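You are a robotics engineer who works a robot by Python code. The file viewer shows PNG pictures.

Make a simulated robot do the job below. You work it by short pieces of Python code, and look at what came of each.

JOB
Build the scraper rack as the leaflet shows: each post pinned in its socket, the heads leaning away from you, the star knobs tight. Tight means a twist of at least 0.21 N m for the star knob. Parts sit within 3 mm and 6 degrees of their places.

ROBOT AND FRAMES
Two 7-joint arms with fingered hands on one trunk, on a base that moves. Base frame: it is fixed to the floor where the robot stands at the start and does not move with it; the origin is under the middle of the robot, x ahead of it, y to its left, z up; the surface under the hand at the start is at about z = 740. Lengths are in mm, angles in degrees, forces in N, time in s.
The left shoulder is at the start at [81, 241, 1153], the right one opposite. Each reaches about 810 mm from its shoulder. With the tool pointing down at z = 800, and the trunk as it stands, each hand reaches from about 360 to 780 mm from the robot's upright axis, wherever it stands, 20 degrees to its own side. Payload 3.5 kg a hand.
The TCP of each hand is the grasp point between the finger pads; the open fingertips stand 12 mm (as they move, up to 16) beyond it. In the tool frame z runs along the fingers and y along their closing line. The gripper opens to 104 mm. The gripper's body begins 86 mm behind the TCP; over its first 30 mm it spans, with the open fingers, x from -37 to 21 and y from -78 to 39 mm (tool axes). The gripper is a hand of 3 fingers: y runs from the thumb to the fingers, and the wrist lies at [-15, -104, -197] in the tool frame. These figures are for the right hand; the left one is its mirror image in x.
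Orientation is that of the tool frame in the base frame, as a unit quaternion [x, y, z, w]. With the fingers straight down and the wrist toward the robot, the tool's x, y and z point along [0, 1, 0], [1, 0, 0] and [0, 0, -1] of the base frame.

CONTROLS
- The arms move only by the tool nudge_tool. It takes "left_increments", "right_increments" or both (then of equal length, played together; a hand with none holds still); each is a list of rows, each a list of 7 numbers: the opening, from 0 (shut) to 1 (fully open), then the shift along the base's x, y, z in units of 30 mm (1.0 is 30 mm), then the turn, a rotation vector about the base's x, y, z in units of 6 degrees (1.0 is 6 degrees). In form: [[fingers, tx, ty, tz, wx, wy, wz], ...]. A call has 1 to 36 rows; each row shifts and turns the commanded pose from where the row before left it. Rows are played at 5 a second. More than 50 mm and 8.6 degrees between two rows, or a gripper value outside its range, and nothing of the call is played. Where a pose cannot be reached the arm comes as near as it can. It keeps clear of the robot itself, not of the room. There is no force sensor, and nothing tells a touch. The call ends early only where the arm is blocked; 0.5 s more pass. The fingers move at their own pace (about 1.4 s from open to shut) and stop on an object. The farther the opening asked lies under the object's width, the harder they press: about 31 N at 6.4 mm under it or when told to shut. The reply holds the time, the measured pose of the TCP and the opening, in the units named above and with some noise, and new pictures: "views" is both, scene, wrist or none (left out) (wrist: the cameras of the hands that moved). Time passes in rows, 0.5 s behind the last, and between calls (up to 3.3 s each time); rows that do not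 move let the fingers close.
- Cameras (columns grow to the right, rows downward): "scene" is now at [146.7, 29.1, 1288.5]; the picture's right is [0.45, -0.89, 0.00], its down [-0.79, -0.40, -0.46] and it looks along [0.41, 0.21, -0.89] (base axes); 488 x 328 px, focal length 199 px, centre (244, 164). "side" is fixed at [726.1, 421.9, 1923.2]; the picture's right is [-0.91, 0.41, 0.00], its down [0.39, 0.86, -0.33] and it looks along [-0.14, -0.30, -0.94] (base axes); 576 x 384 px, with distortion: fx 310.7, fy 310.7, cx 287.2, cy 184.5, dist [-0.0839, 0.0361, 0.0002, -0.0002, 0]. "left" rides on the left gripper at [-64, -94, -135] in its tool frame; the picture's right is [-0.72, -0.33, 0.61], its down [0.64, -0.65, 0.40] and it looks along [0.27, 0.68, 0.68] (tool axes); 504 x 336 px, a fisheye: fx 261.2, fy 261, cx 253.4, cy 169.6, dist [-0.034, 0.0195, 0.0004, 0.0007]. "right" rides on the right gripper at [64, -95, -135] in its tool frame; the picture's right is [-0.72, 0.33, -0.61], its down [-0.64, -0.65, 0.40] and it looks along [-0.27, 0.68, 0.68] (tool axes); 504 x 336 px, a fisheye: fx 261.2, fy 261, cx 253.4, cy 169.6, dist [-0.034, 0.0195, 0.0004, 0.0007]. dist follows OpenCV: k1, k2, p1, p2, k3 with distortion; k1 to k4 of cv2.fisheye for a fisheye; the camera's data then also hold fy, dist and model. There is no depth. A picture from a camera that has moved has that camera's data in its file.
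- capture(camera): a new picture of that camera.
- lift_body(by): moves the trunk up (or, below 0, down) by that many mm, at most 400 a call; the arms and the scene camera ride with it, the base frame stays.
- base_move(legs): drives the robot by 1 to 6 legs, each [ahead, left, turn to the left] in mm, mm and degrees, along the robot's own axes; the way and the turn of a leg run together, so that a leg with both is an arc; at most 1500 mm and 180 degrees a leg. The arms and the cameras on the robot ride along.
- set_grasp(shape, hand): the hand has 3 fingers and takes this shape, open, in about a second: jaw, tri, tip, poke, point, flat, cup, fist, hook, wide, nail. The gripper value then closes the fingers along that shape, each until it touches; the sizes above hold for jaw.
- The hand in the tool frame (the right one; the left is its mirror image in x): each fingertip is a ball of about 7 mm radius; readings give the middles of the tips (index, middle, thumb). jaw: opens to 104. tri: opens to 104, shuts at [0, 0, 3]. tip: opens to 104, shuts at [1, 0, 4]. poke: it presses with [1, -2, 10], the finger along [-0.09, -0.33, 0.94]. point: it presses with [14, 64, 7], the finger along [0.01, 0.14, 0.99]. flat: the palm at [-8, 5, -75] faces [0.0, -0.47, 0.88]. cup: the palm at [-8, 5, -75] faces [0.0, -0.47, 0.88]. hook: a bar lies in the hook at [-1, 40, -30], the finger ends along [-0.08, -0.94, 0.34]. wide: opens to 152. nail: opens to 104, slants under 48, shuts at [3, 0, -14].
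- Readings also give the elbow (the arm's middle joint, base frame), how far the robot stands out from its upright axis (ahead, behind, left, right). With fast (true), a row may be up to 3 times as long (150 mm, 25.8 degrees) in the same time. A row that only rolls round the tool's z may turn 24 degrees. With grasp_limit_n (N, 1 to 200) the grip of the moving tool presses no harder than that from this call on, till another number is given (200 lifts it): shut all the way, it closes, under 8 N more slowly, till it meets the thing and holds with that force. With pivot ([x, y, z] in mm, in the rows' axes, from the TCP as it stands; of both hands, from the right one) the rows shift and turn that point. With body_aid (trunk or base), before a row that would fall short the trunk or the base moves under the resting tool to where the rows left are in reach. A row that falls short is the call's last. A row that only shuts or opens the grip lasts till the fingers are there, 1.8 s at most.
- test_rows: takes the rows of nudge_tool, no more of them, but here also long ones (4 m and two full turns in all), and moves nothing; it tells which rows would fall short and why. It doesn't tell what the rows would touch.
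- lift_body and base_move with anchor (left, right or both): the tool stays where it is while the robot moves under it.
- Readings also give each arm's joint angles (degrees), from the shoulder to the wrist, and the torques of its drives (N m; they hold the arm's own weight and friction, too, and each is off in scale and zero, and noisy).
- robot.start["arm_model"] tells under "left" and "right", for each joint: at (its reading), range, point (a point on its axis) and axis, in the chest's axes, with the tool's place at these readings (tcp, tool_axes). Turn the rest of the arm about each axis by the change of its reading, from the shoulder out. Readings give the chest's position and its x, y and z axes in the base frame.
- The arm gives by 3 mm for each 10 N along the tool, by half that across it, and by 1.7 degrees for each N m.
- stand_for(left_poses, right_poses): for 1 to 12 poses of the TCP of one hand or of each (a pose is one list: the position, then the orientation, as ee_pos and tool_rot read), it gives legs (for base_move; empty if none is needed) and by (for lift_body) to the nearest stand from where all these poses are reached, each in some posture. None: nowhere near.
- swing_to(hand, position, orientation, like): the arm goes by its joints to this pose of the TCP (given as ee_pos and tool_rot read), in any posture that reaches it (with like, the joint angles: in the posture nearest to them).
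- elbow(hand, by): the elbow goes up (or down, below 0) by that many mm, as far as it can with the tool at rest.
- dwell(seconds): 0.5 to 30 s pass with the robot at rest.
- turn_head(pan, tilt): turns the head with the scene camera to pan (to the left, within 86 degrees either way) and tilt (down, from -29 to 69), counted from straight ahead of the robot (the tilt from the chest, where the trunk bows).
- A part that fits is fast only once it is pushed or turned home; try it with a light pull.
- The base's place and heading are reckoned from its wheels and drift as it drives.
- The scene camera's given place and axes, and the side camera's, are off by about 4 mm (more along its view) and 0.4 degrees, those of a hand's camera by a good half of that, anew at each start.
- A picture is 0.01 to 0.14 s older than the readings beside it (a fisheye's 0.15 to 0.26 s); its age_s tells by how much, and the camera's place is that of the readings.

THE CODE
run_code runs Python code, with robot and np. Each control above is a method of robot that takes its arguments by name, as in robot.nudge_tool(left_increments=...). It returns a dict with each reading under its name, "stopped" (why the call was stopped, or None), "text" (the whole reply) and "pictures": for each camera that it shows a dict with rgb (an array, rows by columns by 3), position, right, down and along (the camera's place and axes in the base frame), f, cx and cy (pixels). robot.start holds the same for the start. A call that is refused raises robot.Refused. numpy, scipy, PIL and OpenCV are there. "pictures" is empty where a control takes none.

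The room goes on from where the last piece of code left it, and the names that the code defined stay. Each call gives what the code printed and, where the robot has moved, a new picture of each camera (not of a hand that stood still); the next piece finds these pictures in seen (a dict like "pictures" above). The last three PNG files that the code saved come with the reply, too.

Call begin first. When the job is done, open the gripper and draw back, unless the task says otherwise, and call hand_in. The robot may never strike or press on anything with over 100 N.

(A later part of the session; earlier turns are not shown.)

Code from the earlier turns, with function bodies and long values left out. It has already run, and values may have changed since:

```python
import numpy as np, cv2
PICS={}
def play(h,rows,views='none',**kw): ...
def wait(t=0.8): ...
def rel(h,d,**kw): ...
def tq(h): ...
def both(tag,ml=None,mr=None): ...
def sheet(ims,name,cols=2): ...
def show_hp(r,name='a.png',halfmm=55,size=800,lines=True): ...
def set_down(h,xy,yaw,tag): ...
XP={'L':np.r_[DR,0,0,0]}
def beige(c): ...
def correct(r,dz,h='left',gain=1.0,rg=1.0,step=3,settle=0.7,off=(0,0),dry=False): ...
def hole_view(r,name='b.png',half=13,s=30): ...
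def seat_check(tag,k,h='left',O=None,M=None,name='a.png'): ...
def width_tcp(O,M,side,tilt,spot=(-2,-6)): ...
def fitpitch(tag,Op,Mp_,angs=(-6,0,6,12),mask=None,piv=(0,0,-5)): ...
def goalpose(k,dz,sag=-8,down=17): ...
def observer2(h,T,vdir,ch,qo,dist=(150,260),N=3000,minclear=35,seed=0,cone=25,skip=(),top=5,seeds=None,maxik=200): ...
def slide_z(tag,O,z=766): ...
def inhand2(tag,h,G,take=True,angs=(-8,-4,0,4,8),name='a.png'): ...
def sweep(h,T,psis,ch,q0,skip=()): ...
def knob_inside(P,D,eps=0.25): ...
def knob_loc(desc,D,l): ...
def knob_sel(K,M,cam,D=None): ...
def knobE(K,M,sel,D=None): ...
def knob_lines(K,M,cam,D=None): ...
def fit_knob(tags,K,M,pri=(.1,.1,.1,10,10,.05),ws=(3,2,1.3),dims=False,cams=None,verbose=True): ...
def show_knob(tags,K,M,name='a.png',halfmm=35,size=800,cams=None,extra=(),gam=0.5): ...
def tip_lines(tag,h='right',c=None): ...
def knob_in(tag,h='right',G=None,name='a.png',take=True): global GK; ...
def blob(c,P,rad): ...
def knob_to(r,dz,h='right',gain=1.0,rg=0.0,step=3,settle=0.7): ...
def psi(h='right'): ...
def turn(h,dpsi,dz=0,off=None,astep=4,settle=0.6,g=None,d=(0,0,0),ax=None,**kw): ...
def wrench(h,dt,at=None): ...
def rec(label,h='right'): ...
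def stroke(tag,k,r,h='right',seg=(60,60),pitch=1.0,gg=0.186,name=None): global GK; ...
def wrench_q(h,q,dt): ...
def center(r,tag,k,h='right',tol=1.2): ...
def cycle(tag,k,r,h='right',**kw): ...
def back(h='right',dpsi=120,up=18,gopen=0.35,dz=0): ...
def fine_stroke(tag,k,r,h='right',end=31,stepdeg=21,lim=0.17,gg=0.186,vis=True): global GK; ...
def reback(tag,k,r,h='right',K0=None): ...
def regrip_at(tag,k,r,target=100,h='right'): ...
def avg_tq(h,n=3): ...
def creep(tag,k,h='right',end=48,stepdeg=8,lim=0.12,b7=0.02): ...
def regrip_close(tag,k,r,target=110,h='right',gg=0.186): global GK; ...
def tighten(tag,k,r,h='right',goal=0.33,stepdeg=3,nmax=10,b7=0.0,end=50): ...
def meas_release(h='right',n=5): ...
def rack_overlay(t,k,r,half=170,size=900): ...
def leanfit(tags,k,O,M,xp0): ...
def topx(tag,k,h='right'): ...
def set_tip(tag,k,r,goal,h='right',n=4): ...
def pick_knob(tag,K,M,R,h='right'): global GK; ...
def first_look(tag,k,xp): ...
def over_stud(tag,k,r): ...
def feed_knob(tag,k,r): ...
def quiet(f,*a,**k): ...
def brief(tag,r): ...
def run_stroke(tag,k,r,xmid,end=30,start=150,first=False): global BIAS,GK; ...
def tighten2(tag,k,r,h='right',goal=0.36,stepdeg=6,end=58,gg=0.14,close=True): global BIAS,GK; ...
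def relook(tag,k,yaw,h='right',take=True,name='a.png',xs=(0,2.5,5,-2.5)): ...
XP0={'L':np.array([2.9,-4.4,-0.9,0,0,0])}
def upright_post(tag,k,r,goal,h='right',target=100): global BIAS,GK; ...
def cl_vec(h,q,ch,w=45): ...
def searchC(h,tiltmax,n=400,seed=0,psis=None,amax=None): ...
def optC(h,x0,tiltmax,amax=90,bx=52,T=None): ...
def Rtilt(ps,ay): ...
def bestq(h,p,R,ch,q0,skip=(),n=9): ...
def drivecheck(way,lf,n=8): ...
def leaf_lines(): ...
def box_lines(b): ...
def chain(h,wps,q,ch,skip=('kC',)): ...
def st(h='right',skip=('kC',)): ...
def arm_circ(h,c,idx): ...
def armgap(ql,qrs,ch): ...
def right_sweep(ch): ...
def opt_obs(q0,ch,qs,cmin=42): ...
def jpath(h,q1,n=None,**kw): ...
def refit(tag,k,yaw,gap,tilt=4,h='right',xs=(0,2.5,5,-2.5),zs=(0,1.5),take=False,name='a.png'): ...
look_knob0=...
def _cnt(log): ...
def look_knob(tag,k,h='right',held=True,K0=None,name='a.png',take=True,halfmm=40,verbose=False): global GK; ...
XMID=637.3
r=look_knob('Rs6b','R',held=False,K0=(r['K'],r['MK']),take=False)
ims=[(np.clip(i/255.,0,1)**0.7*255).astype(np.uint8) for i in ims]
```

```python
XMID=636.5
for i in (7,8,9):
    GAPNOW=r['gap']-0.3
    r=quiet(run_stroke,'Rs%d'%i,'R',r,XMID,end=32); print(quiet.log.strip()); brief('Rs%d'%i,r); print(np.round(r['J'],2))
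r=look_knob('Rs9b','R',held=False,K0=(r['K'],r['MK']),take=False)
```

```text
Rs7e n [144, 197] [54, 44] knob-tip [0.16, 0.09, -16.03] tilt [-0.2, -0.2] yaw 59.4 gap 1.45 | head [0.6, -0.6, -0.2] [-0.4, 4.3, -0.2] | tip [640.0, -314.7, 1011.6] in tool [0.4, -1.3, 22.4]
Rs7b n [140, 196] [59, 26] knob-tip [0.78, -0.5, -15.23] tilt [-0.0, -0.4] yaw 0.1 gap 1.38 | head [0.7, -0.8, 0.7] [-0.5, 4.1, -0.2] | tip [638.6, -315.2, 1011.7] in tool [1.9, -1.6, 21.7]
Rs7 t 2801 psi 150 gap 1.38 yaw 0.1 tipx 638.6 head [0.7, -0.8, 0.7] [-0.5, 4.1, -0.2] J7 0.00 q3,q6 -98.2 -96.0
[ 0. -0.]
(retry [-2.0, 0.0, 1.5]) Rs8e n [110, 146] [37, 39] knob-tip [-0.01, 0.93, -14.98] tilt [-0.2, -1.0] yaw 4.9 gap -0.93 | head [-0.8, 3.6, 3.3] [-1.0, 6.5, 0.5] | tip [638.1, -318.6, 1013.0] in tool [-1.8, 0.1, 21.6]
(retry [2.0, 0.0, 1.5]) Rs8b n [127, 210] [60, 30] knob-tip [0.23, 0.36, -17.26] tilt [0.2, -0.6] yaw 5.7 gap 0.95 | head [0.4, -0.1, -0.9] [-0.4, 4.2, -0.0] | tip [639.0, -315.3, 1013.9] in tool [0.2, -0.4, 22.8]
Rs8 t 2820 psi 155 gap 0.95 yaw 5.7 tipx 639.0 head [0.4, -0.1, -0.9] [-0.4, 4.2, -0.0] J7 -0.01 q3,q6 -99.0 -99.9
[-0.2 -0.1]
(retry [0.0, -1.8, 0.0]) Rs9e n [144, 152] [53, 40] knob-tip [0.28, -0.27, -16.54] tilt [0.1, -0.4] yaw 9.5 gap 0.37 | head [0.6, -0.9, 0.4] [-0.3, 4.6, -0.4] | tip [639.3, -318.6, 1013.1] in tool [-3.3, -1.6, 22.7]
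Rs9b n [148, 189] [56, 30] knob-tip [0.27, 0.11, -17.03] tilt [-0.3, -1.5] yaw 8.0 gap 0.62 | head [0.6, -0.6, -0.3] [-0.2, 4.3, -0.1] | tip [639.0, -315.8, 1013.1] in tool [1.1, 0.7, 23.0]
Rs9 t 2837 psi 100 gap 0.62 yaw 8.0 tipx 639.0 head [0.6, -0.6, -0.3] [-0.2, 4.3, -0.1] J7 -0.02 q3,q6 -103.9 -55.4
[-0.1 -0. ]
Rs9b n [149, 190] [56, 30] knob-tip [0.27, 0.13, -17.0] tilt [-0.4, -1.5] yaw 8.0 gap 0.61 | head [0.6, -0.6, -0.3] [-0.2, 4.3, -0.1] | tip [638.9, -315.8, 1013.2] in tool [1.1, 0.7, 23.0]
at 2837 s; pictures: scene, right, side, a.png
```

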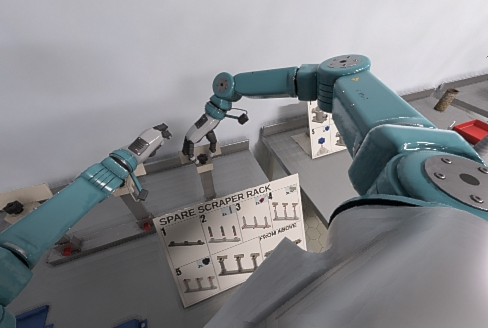

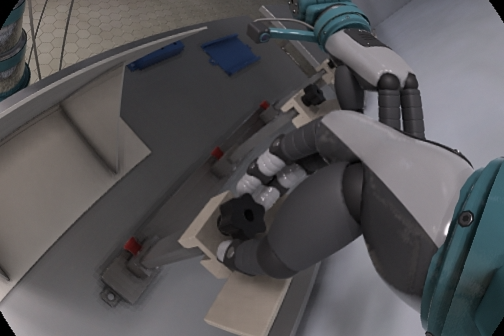

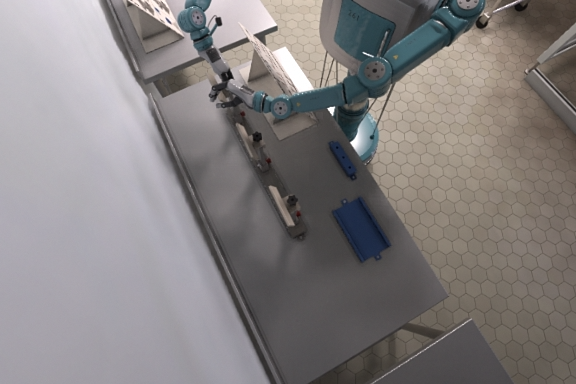

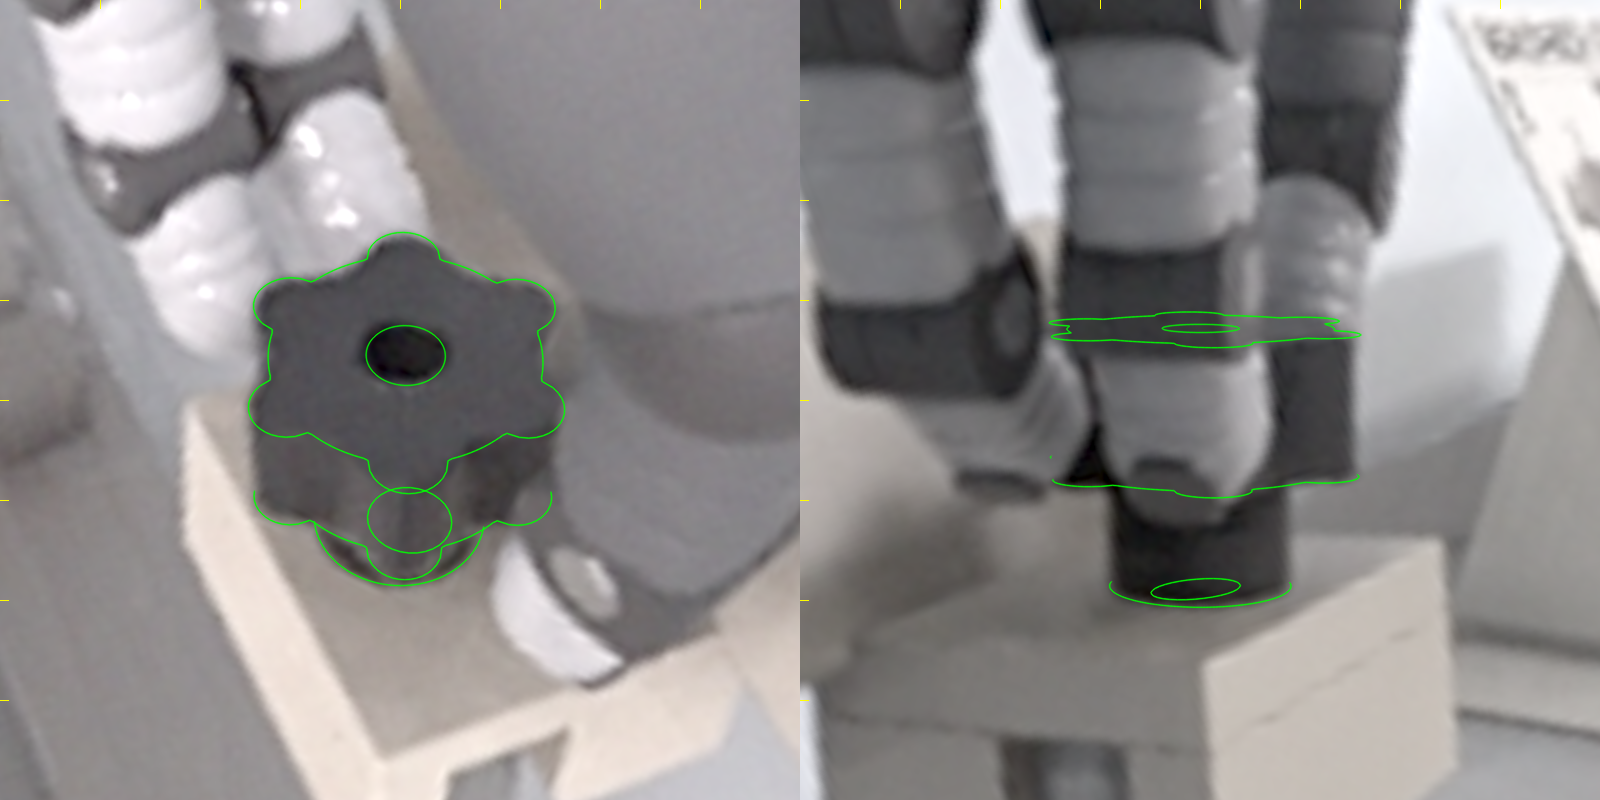

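```python
def cmpim(t1,t2,box=(20,200,340,504),s=5):
    a,b=[cv2.resize(cv2.cvtColor(PICS[t]['rgb'][box[0]:box[1],box[2]:box[3]],cv2.COLOR_RGB2GRAY),None,fx=s,fy=s,interpolation=cv2.INTER_CUBIC) for t in (t1,t2)]
    return np.dstack([a,b,b])
sheet([cmpim('R0l','Rs9bl'),cmpim('Rs6bl','Rs9bl')],'a.png',2)
for t in ('R0l','Rs6bl','Rs8bl','Rs9bl'): print(t,PICS[t]['T']['left'][0],PICS[t]['position'])
print(XP['R'])
```

```text
R0l [ 699.9 -211.4 1071. ] [ 534.7 -153.8 1046.6]
Rs6bl [ 700.3 -211.3 1071.1] [ 534.5 -153.7 1046.8]
Rs8bl [ 699.5 -213.  1073. ] [ 535.5 -153.9 1047.8]
Rs9bl [ 699.5 -212.9 1073. ] [ 535.5 -153.9 1047.8]
[ 1.5 -9.2  1.2 -0.6  4.  -0.2]
at 2837 s; pictures: a.png
```

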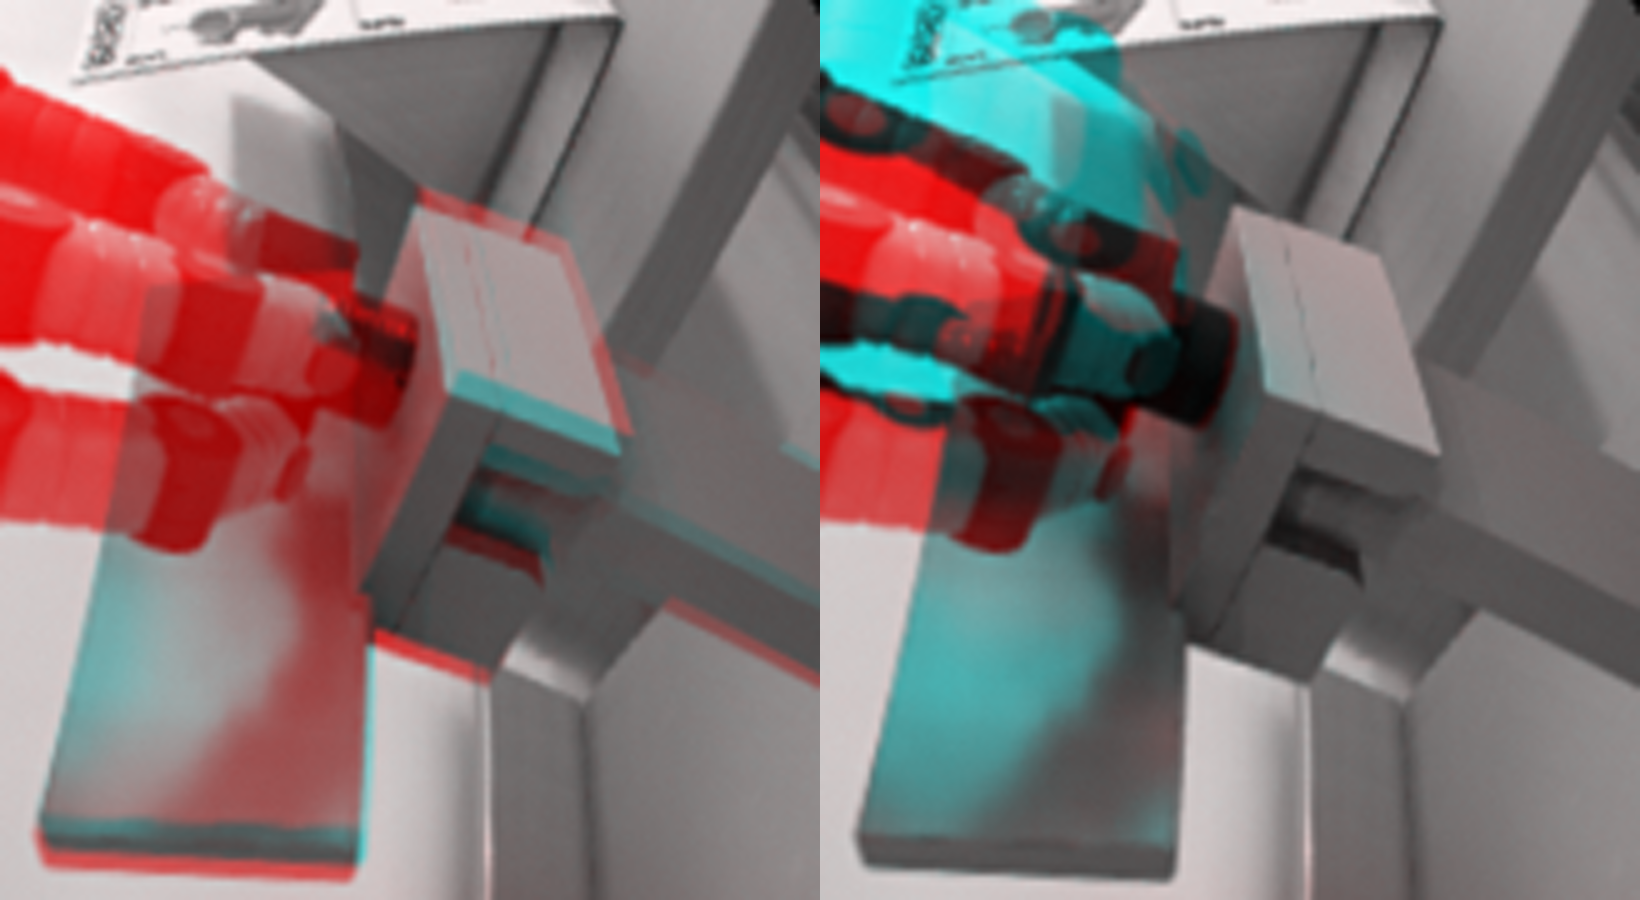

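```python
print(PICS['R0l'].keys())
if 'both0' not in globals(): both0=both
LFIX='R0l'
def fixl(t):
    if LFIX:
        for k_ in ('position','right','down','along'): PICS[t][k_]=PICS[LFIX][k_]
def both(tag,*a,**k):
    out=both0(tag,*a,**k); fixl(tag+'l'); return out
fixl('Rs9bl')
XP0['R']=np.array([1.5,-7.4,-1,-0.6,0,0])
r=refit('Rs9b','R',8,0.6,zs=(0,),xs=(2.5,4,5.5))
```

```text
dict_keys(['position', 'right', 'down', 'along', 'f', 'cx', 'cy', 'fy', 'dist', 'model', 'age_s', 'rgb', 'tp', 'tR', 'hand', 'tips', 'cmd', 'T', 'mask', 'lum'])
Rs9b n [149, 195] [56, 30] knob-tip [0.34, 0.03, -14.71] tilt [-0.3, -1.5] yaw 8.1 gap 0.61 | head [0.7, -0.7, 2.0] [-0.3, 4.4, -0.2] | tip [638.7, -314.5, 1010.9] in tool [1.0, 1.8, 23.0]
xp [ 1.4 -7.4 -1.1 -0.6  3.8 -0.3] cams [-0.3, -0.7, 0.0, -0.1, -0.0, 0.0, 0.4, 1.3, 0.1, 0.0, -0.0, 0.0]
at 2837 s; pictures: a.png
```

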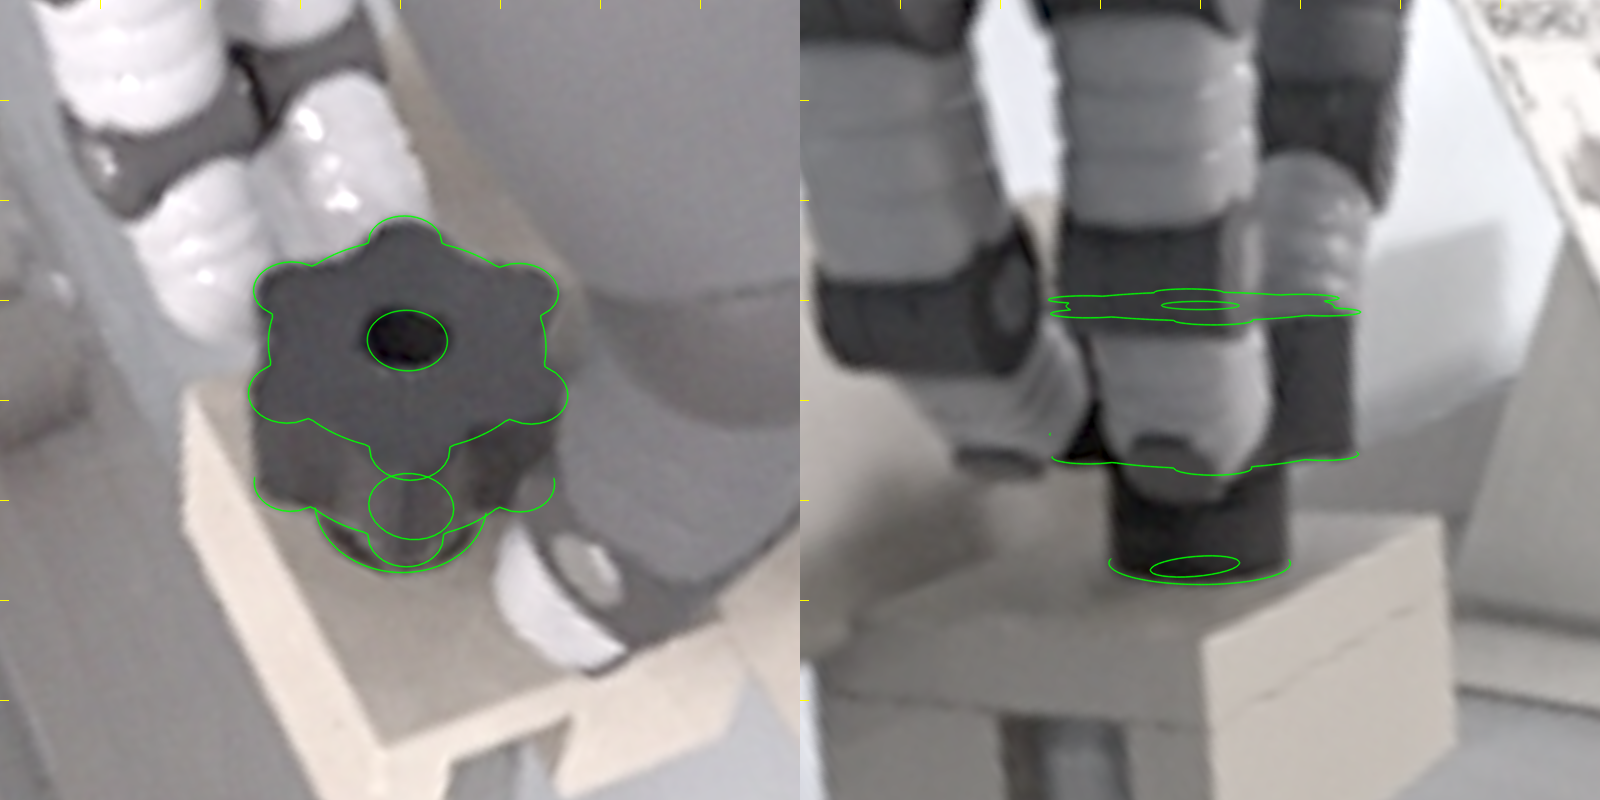

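```python
def fixl(t):
    if LFIX:
        for k_ in ('position','right','down','along','tp','tR'): PICS[t][k_]=PICS[LFIX][k_]
fixl('Rs9bl')
r=refit('Rs9b','R',8,0.6,zs=(0,),xs=(2.5,4,5.5),name=None)
print('---')
for i in (10,11,12):
    GAPNOW=max(0,r['gap']-0.2)
    end=68 if psi()>115 else 50
    r=quiet(run_stroke,'Rs%d'%i,'R',r,XMID,end=psi()-58 if psi()>110 else 50,start=125); print(quiet.log.strip()); brief('Rs%d'%i,r); print(np.round(r['J'],2))
r=look_knob('Rs12b','R',held=False,K0=(r['K'],r['MK']),take=False)
```

```text
Rs9b n [146, 190] [54, 33] knob-tip [-0.11, 0.05, -16.51] tilt [-0.4, -0.0] yaw 7.5 gap 0.77 | head [0.3, -0.6, 0.0] [-0.1, 4.0, -0.1] | tip [639.8, -314.0, 1010.9] in tool [0.5, 2.2, 24.7]
xp [ 1.1 -7.3 -1.  -0.6  5.   0. ] cams [-0.1, -1.0, -0.4, -0.0, 0.0, -0.0, 0.3, 0.3, 0.3, -0.0, -0.0, 0.0]
---
Rs10c0 n [150, 189] [52, 29] knob-tip [-0.07, -0.12, -16.2] tilt [-0.7, 0.4] yaw 7.6 gap 0.81 | head [0.2, -0.5, 0.3] [-0.2, 3.8, -0.1] | tip [640.0, -314.0, 1010.9] in tool [0.7, -0.0, 22.7]
Rs10e n [166, 197] [56, 42] knob-tip [-0.01, 0.13, -16.83] tilt [-0.5, -0.3] yaw 22.1 gap 0.54 | head [0.4, -0.5, -0.0] [-0.2, 3.7, -0.3] | tip [639.1, -313.7, 1011.0] in tool [0.8, 0.7, 22.8]
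Rs10b n [171, 202] [55, 29] knob-tip [0.06, -0.12, -16.5] tilt [-1.0, 0.1] yaw 20.6 gap 0.67 | head [0.2, -0.4, 0.2] [-0.5, 3.0, -0.2] | tip [639.5, -314.1, 1010.9] in tool [0.5, -1.4, 22.4]
Rs10 t 2852 psi 112 gap 0.67 yaw 20.6 tipx 639.5 head [0.2, -0.4, 0.2] [-0.5, 3.0, -0.2] J7 0.00 q3,q6 -102.6 -65.3
[-0.  0.]
(retry [-2.0, 0.0, 1.5]) Rs11e n [158, 205] [56, 38] knob-tip [-0.1, 0.39, -17.65] tilt [-1.0, -0.7] yaw 24.0 gap 0.48 | head [0.5, -0.5, -0.8] [-0.2, 3.3, -0.9] | tip [637.6, -314.4, 1012.5] in tool [1.2, 0.2, 21.2]
Rs11b n [176, 207] [54, 20] knob-tip [0.18, -0.08, -17.25] tilt [-0.8, -0.5] yaw 23.8 gap 0.53 | head [0.4, -0.4, -0.4] [-0.4, 2.7, -0.6] | tip [638.0, -314.2, 1011.7] in tool [0.3, 0.5, 21.7]
Rs11 t 2866 psi 114 gap 0.53 yaw 23.8 tipx 638.0 head [0.4, -0.4, -0.4] [-0.4, 2.7, -0.6] J7 -0.01 q3,q6 -103.2 -66.2
[-0. -0.]
Rs12e n [140, 200] [56, 41] knob-tip [0.39, -0.05, -15.95] tilt [-0.2, 0.1] yaw 25.1 gap 0.29 | head [0.9, -0.5, 1.1] [-0.5, 2.6, -0.6] | tip [638.7, -314.0, 1011.7] in tool [1.7, -0.2, 21.5]
Rs12b n [177, 205] [54, 26] knob-tip [0.03, 0.2, -17.51] tilt [-0.3, -0.3] yaw 25.9 gap 0.35 | head [0.4, -0.1, -0.5] [-0.4, 1.9, -0.5] | tip [639.0, -314.1, 1011.7] in tool [0.5, 0.2, 22.2]
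Rs12 t 2880 psi 115 gap 0.35 yaw 25.9 tipx 639.0 head [0.4, -0.1, -0.5] [-0.4, 1.9, -0.5] J7 0.00 q3,q6 -102.6 -67.7
[0. 0.]
Rs12b n [179, 201] [53, 26] knob-tip [0.02, 0.2, -17.54] tilt [-0.3, -0.3] yaw 25.9 gap 0.34 | head [0.4, -0.1, -0.5] [-0.4, 1.9, -0.5] | tip [639.0, -314.1, 1011.7] in tool [0.5, 0.2, 22.2]
at 2880 s; pictures: scene, right, side, a.png
```

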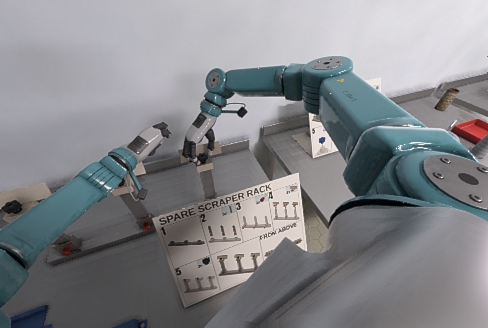

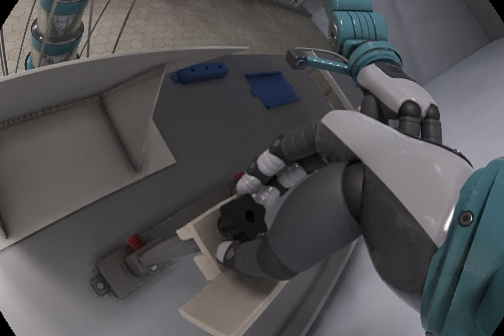

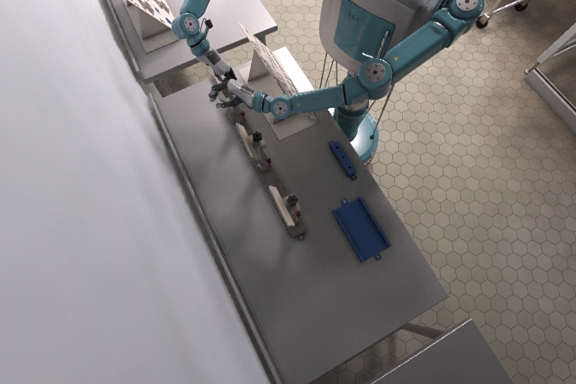

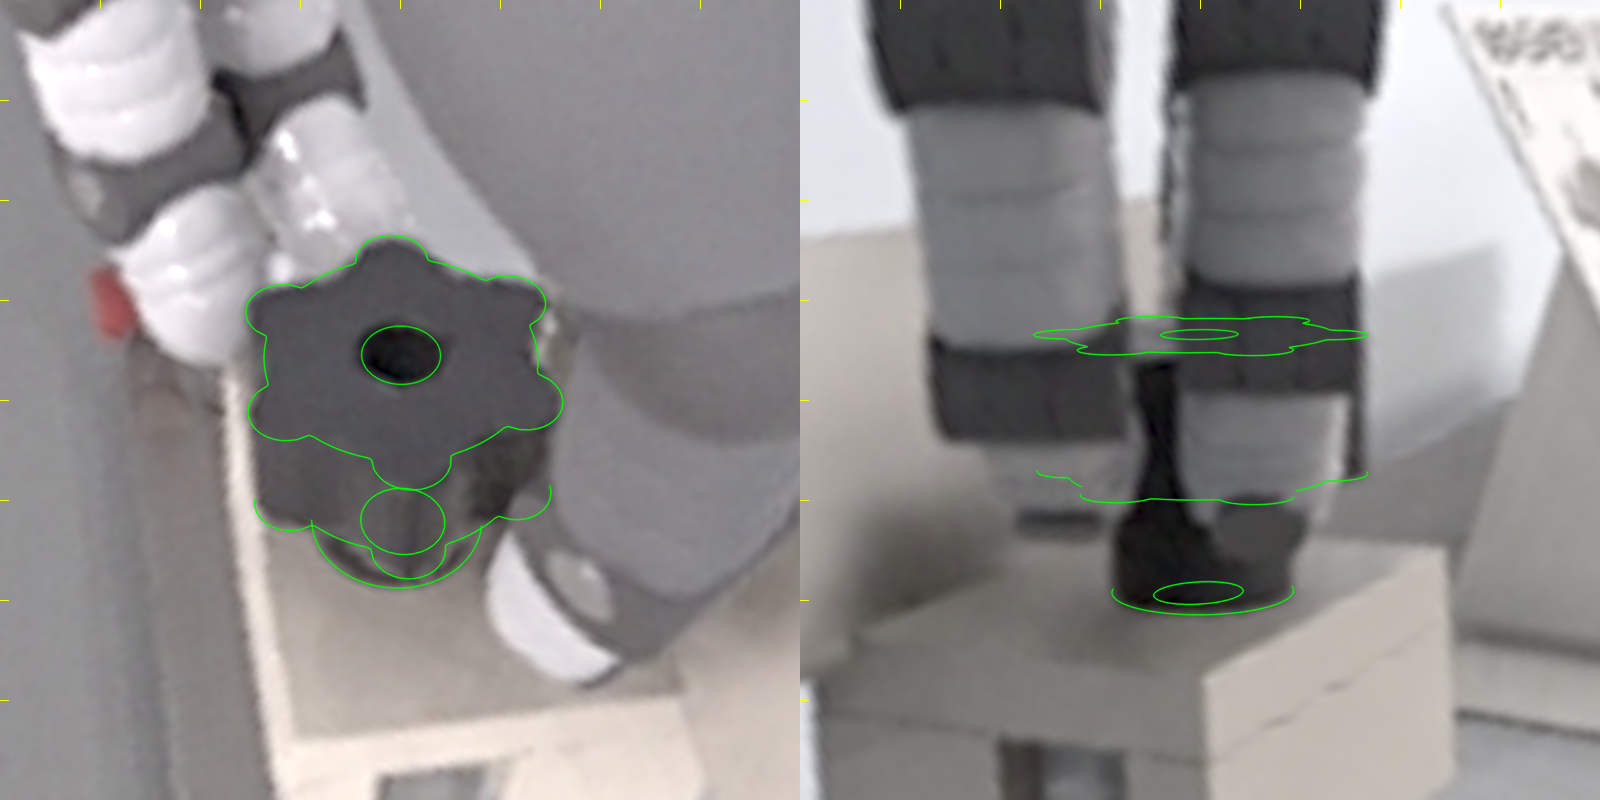

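```python
XP['R'][2]=-0.8
for i in (13,14):
    GAPNOW=max(0,r['gap']-0.2)
    r=quiet(run_stroke,'Rs%d'%i,'R',r,XMID,end=max(60,psi()-58),start=128); print(quiet.log.strip()); brief('Rs%d'%i,r); print(np.round(r['J'],2))
r=look_knob('Rs14b','R',held=False,K0=(r['K'],r['MK']),take=False)
```

```text
Rs13e n [133, 206] [52, 38] knob-tip [-0.09, -0.02, -17.43] tilt [-0.2, -0.3] yaw 30.3 gap 0.29 | head [0.5, -0.4, -0.4] [-0.2, 1.5, -1.0] | tip [639.0, -314.4, 1011.2] in tool [1.4, -0.0, 23.9]
Rs13b n [164, 213] [56, 2] knob-tip [0.52, 0.17, -14.99] tilt [-0.4, -0.4] yaw 30.9 gap 9.78 | head [0.0, 0.7, -7.4] [-0.7, 1.1, -0.7] | tip [639.3, -314.5, 1011.2] in tool [1.8, -1.2, 22.5]
Rs13 t 2895 psi 120 gap 9.78 yaw 30.9 tipx 639.3 head [0.0, 0.7, -7.4] [-0.7, 1.1, -0.7] J7 0.00 q3,q6 -102.2 -72.3
[ 0.1 -0. ]
(retry [0.0, 0.0, 0.0]) Rs14e n [137, 138] [54, 36] knob-tip [0.31, -0.09, -16.95] tilt [-0.2, -0.1] yaw 33.3 gap 0.48 | head [0.7, 0.4, -0.1] [-4.8, 0.7, -1.0] | tip [639.3, -315.9, 1011.1] in tool [-1.0, 0.5, 24.2]
Rs14b n [164, 199] [59, 1] knob-tip [0.63, -0.25, -15.73] tilt [0.4, 0.0] yaw 36.0 gap 9.75 | head [0.4, 0.3, -8.1] [-0.7, 0.4, -0.8] | tip [639.1, -314.2, 1011.2] in tool [-0.5, -1.9, 21.3]
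Rs14 t 2911 psi 123 gap 9.75 yaw 36.0 tipx 639.1 head [0.4, 0.3, -8.1] [-0.7, 0.4, -0.8] J7 -0.01 q3,q6 -100.6 -74.8
[0. 0.]
(retry [0.0, 1.8, 0.0]) Rs14b n [173, 146] [60, 4] knob-tip [0.83, -0.33, -15.03] tilt [0.2, 0.0] yaw 35.9 gap 11.49 | head [0.4, 0.8, -9.2] [-2.3, 1.1, -0.8] | tip [638.7, -313.2, 1011.2] in tool [-0.9, -1.0, 20.6]
at 2911 s; pictures: scene, right, side, a.png
```

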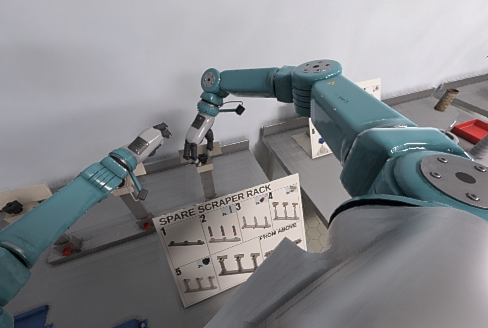

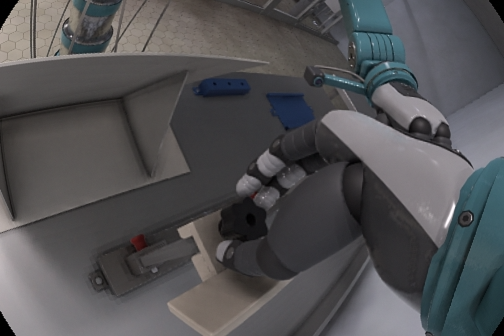

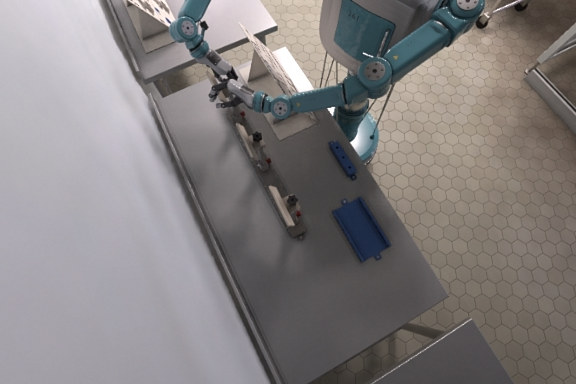

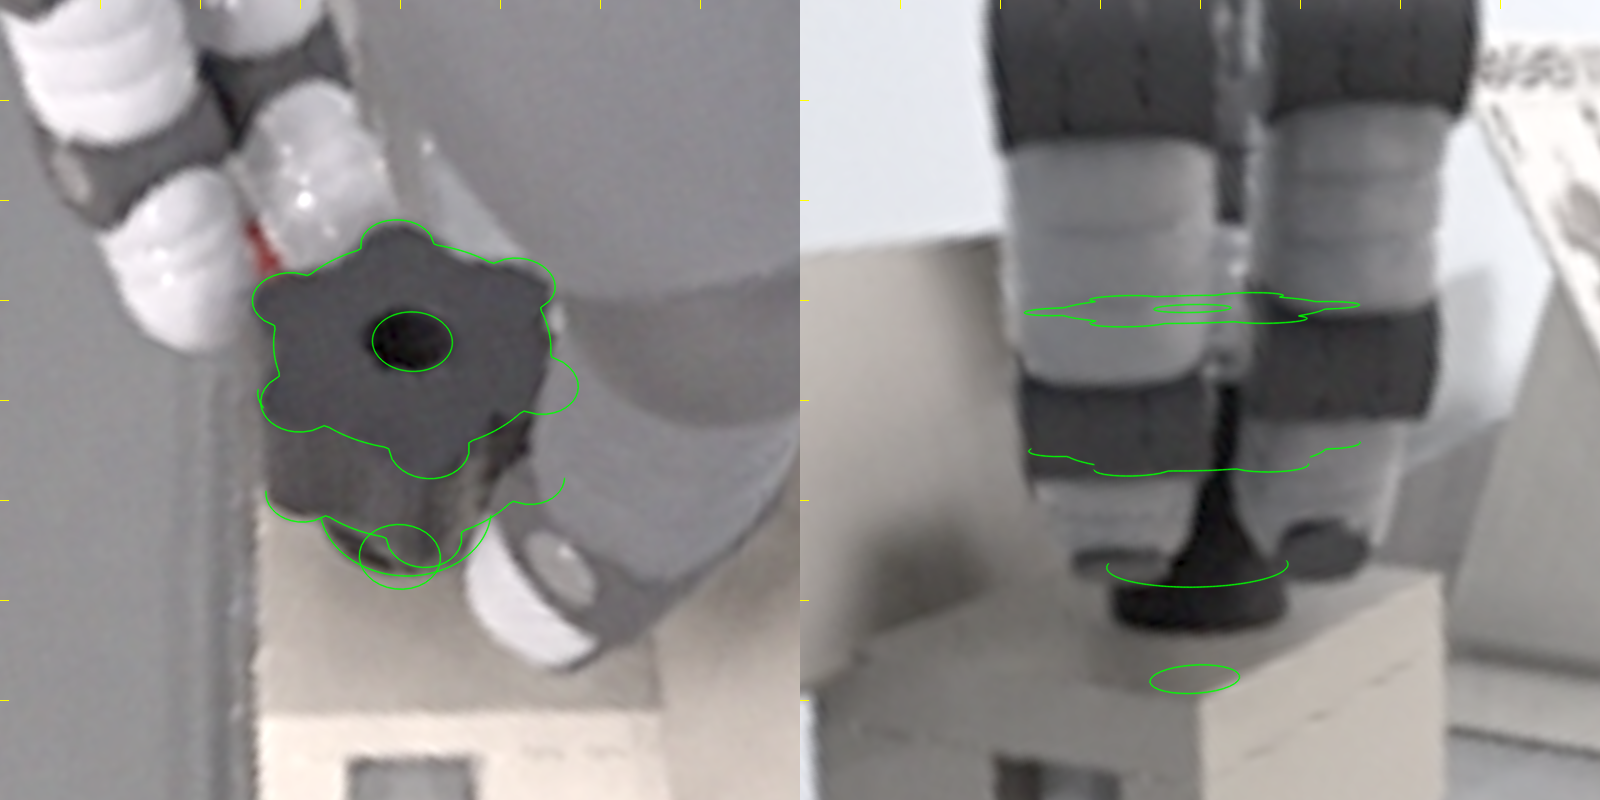

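```python
GAPNOW=0.1
_lk=look_knob; look_knob=look_knob0
r=refit('Rs14b','R',36,0.1,tilt=0.4,zs=(0,0.7),xs=(3,4,5),name='a.png'); show_hp(r,'b.png',halfmm=75)
look_knob=_lk
```

```text
Rs14b n [182, 201] [60, 20] knob-tip [0.66, -0.47, -17.15] tilt [0.2, 0.2] yaw 36.1 gap 0.09 | head [0.8, -0.4, 0.1] [-0.5, 0.6, -0.9] | tip [638.9, -314.1, 1011.0] in tool [-0.3, -1.9, 22.9]
xp [ 1.1 -7.4 -1.  -0.6  4.3  0.1] cams [-0.1, -1.4, -1.6, -0.0, 0.0, 0.0, 0.2, 0.6, 1.0, -0.0, -0.0, 0.0]
at 2911 s; pictures: a.png, b.png
```

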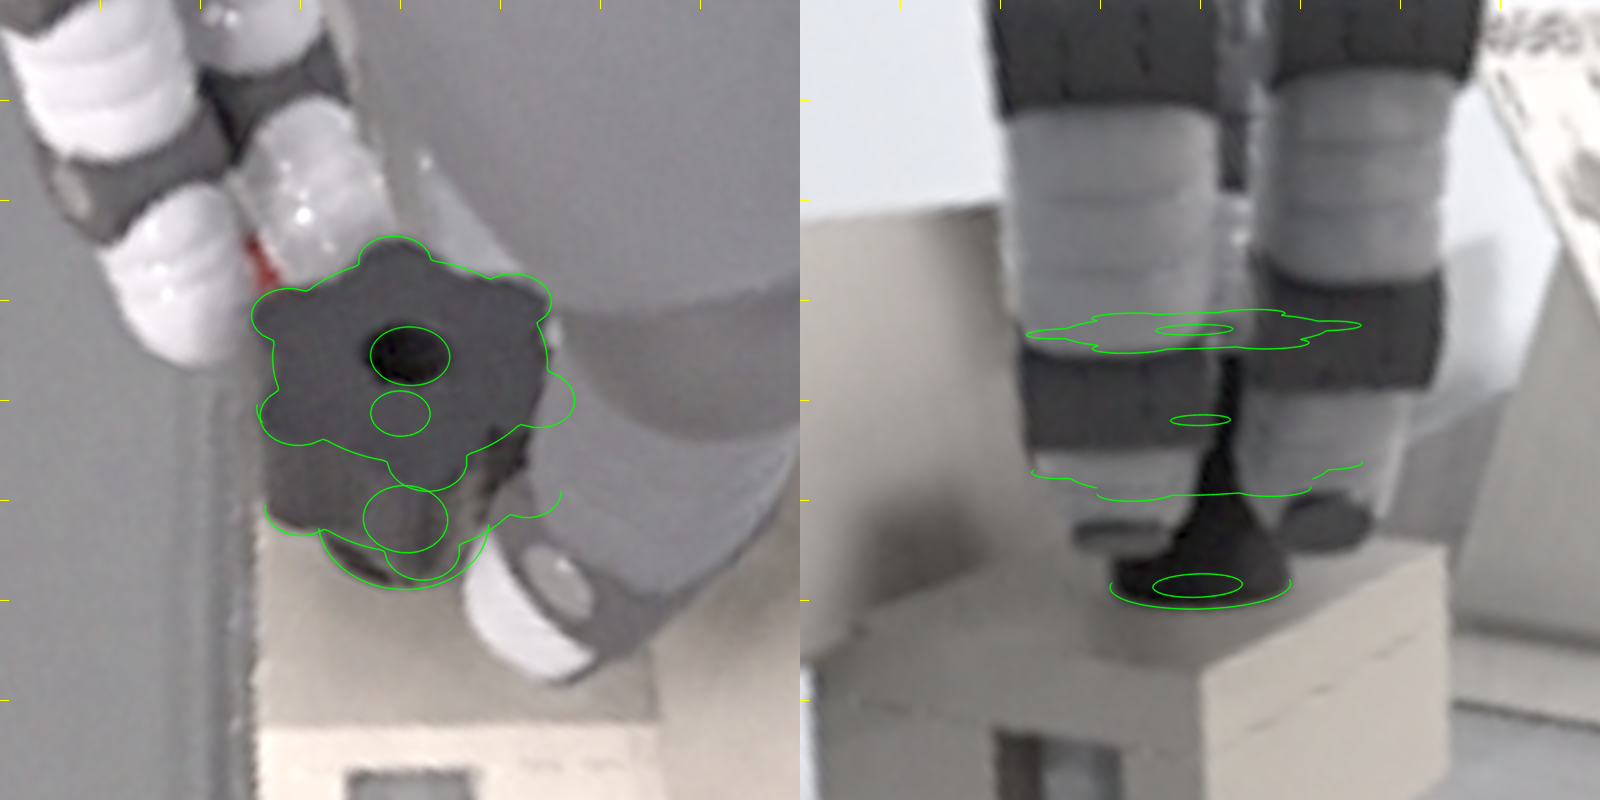

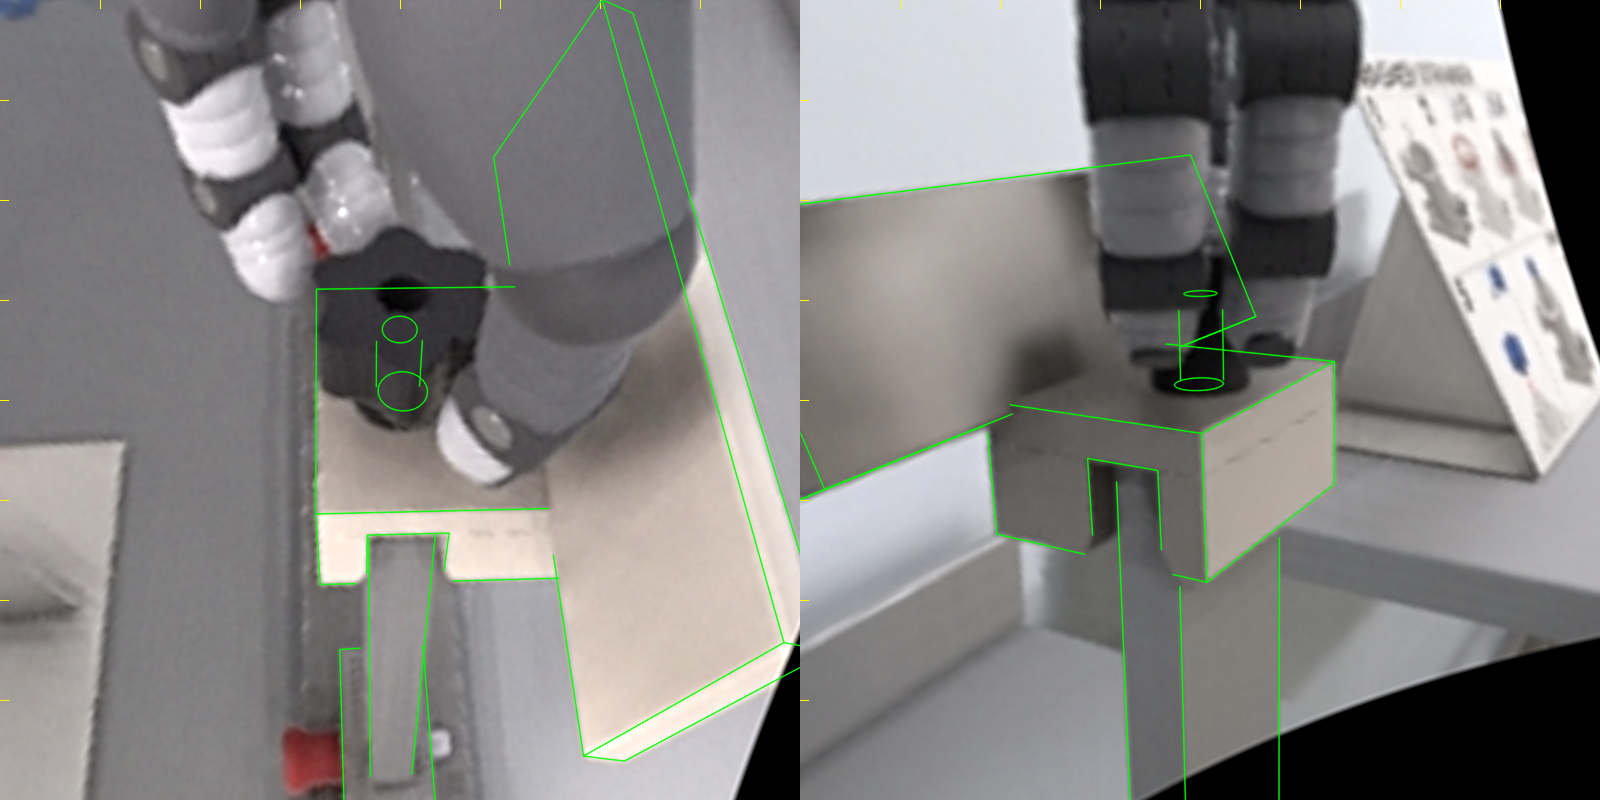

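```python
r=tighten2('Rt1','R',r); brief('Rt1',r)
dt,q=meas_release()
r=look_knob('Rt1o','R',held=False,K0=(r['K'],r['MK']))
```

```text
closed psi 126 base J7 0.00
  psi 120.1 J7 0.12 [1.08, -0.15] knob -8.0 tot -8.0 yaw err 0.2 tipx 639.0 head yaw -1.1
  psi 114.1 J7 0.07 [1.16, 0.04] knob -8.7 tot -16.7 yaw err 0.1 tipx 638.9 head yaw -1.2
  psi 108.1 J7 0.04 [0.9, 0.3] knob -6.6 tot -23.3 yaw err 0.2 tipx 639.0 head yaw -1.1
  psi 102.1 J7 0.00 [0.94, 0.83] knob -5.1 tot -28.4 yaw err 0.0 tipx 639.4 head yaw -1.1
  psi 96.1 J7 0.00 [0.66, 0.68] knob -5.8 tot -34.2 yaw err 0.4 tipx 639.1 head yaw -1.1
  psi 90.1 J7 0.01 [0.56, 0.84] knob -5.8 tot -40.0 yaw err 0.4 tipx 639.3 head yaw -1.0
  psi 84.1 J7 -0.04 [0.36, 1.02] knob -6.2 tot -46.2 yaw err 0.3 tipx 639.3 head yaw -1.1
  psi 78.1 J7 -0.03 [0.19, 1.34] knob -4.5 tot -50.7 yaw err 0.1 tipx 639.5 head yaw -1.2
  psi 72.1 J7 -0.02 [0.23, 1.15] knob -1.1 tot -51.7 yaw err 0.1 tipx 639.4 head yaw -1.2
  psi 66.1 J7 0.07 [0.18, 1.04] knob -10.6 tot -62.3 yaw err 0.0 tipx 638.4 head yaw -1.1
  psi 60.1 J7 0.07 [-0.02, 1.08] knob -5.6 tot -67.9 yaw err 0.0 tipx 639.1 head yaw -1.4
Rt1 t 2942 psi 60 gap -0.03 yaw 27.4 tipx 639.1 head [0.5, 0.1, 0.9] [-0.4, 0.3, -1.4] J7 0.07 q3,q6 -123.3 -30.6
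dt [2.85, 0.03, 2.83, -0.2, -0.02, 0.58, 0.08] sd [0.12, 0.06, 0.06, 0.07, 0.01, 0.01, 0.01]
wrench [0.15, 0.34, -6.75, 0.09, 0.05, 0.08] spring back [0.0, 0.0, 0.0]
Rt1o n [146, 206] [56, 47] knob-tip [0.1, 0.01, -17.63] tilt [-0.3, -0.1] yaw 27.5 gap -0.04 | head [0.5, 0.0, -0.2] [-0.3, 0.3, -1.4] | tip [639.1, -314.0, 1011.7] in tool [0.7, -1.4, 22.3]
at 2949 s; pictures: scene, right, side, a.png
```

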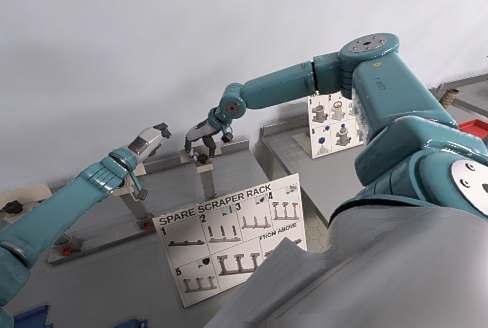

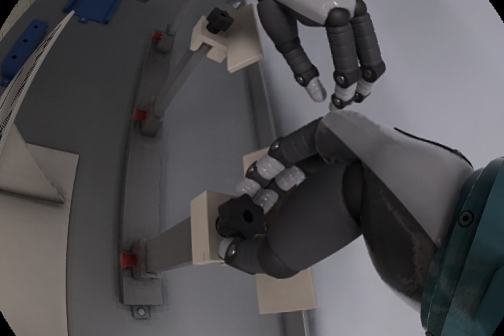

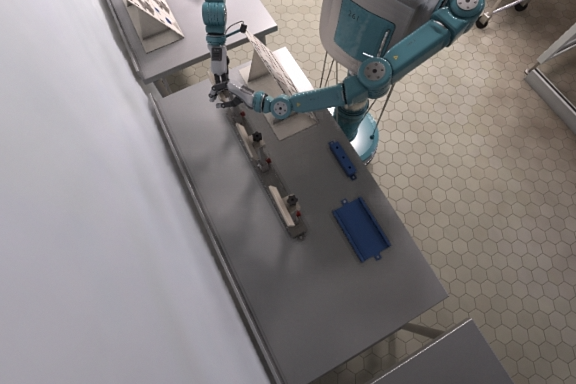

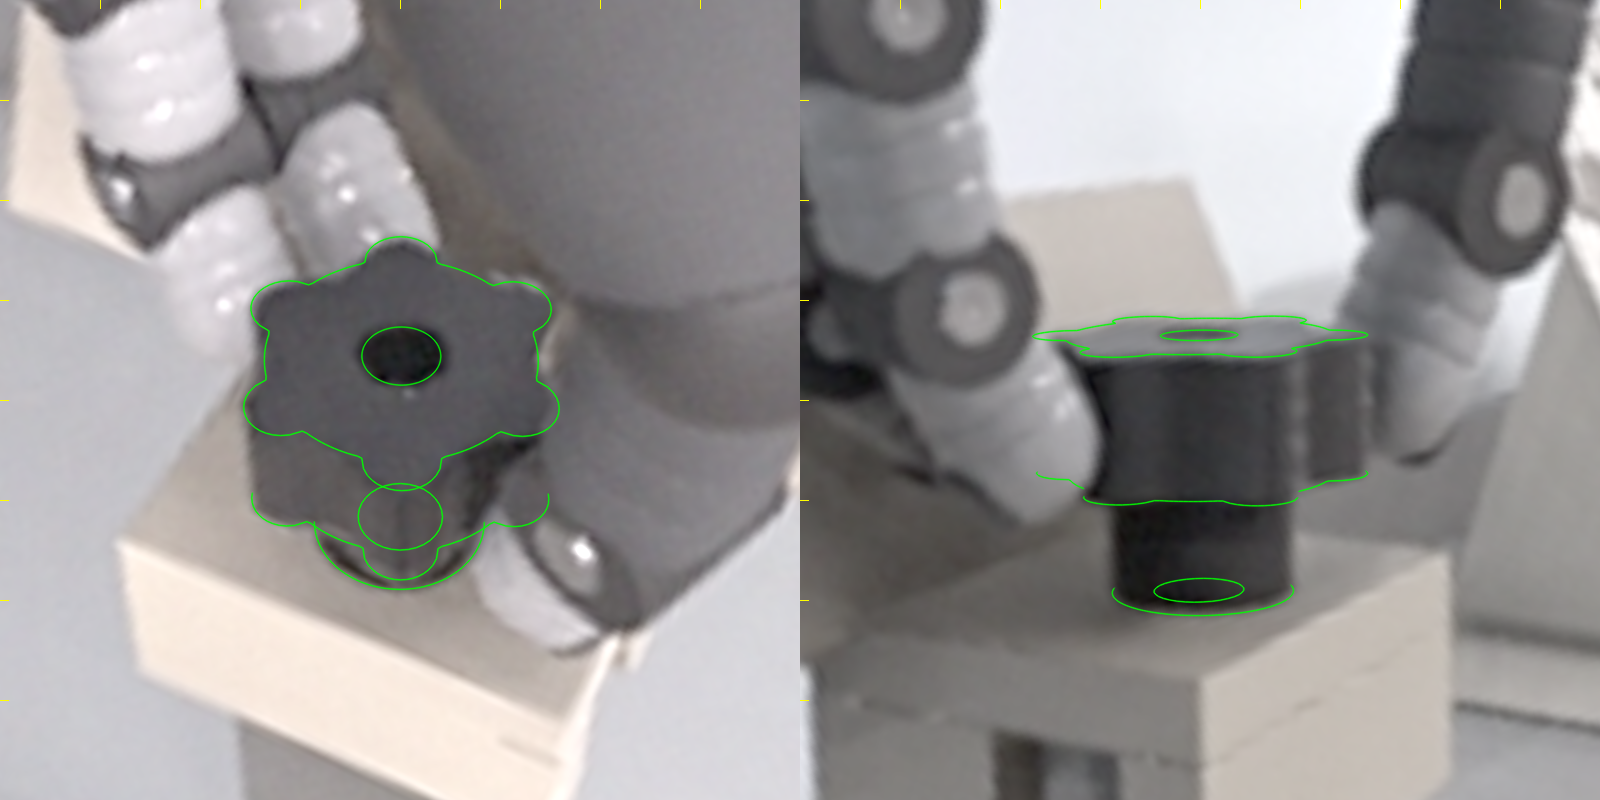

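```python
r=regrip_at('Rt2','R',r,target=115)
BIAS=np.zeros(3); r=quiet(center,r,'Rt2','R','right'); t0=avg_tq('right',2).mean(0)
play('right',[[0.14,0,0,0,0,0,0]]); wait(0.6); w_=wrench('right',tq('right')-t0); print(w_.round(2))
rel('right',[0,0,float(np.clip(w_[2]*0.25,-1.5,0.5))],step=1,free=False,check=False,settle=0.6); print(wrench('right',tq('right')-t0).round(2))
r=tighten2('Rt2','R',r,stepdeg=5,goal=0.38,close=False); brief('Rt2',r)
dt,q=meas_release()
r=look_knob('Rt2o','R',held=False,K0=(r['K'],r['MK']))
```

```text
(retry [0.0, 1.8, 0.0]) Rt2b n [188, 211] [60, 21] knob-tip [0.13, 0.19, -18.42] tilt [0.5, -0.2] yaw 28.3 gap -0.01 | head [0.2, 0.5, -1.0] [-0.5, -0.2, -1.3] | tip [638.9, -313.6, 1011.7] in tool [1.1, -0.3, 23.3]
[ 0.1 -0.  -0.9 -0.   0.   0. ]
[-0.2 -0.1 -0.2  0.  -0.  -0. ]
  psi 112.6 J7 -0.01 [0.57, -0.02] knob -5.4 tot -5.4 yaw err 0.0 tipx 637.1 head yaw -1.3
  psi 107.6 J7 0.00 [0.55, 0.08] knob -5.5 tot -10.9 yaw err 0.2 tipx 638.1 head yaw -1.6
  psi 102.6 J7 -0.01 [0.48, 0.06] knob -3.4 tot -14.3 yaw err 0.2 tipx 637.6 head yaw -1.5
  psi 97.6 J7 0.03 [0.52, 0.27] knob -6.9 tot -21.2 yaw err 0.2 tipx 636.9 head yaw -1.9
  psi 92.6 J7 0.05 [0.4, 0.3] knob -4.7 tot -25.9 yaw err 0.5 tipx 636.9 head yaw -1.9
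  psi 87.6 J7 0.03 [0.31, 0.48] knob -3.5 tot -29.4 yaw err 0.2 tipx 637.6 head yaw -1.4
  psi 82.6 J7 0.03 [0.29, 0.58] knob -4.1 tot -33.5 yaw err 0.3 tipx 640.7 head yaw -1.4
  psi 77.6 J7 0.07 [0.26, 0.52] knob -4.0 tot -37.4 yaw err 0.5 tipx 639.3 head yaw -1.7
  psi 72.6 J7 0.11 [0.25, 0.61] knob -7.3 tot -44.8 yaw err 0.1 tipx 637.9 head yaw -2.1
  psi 67.6 J7 0.12 [0.17, 0.74] knob -4.3 tot -49.1 yaw err 0.2 tipx 638.3 head yaw -2.0
  psi 62.6 J7 0.14 [0.1, 0.75] knob -4.8 tot -53.8 yaw err 0.2 tipx 638.6 head yaw -2.0
Rt2 t 2981 psi 63 gap 0.83 yaw 34.5 tipx 638.6 head [1.3, -1.4, -0.9] [-0.4, 0.3, -2.0] J7 0.14 q3,q6 -123.6 -30.3
dt [0.26, -0.06, 0.32, -0.24, 0.02, 0.21, 0.14] sd [0.08, 0.06, 0.05, 0.06, 0.01, 0.01, 0.01]
wrench [-0.68, -0.85, 0.02, 0.01, 0.01, 0.18] spring back [0.11, -0.03, -0.22]
(retry [-2.0, 0.0, 1.5]) Rt2o n [149, 216] [55, 48] knob-tip [0.2, -0.03, -17.75] tilt [-0.3, 0.3] yaw 35.5 gap -0.11 | head [0.4, 0.2, -0.3] [-0.4, 0.3, -1.8] | tip [637.5, -311.0, 1012.4] in tool [3.2, -0.9, 21.2]
at 2987 s; pictures: scene, right, side, a.png
```

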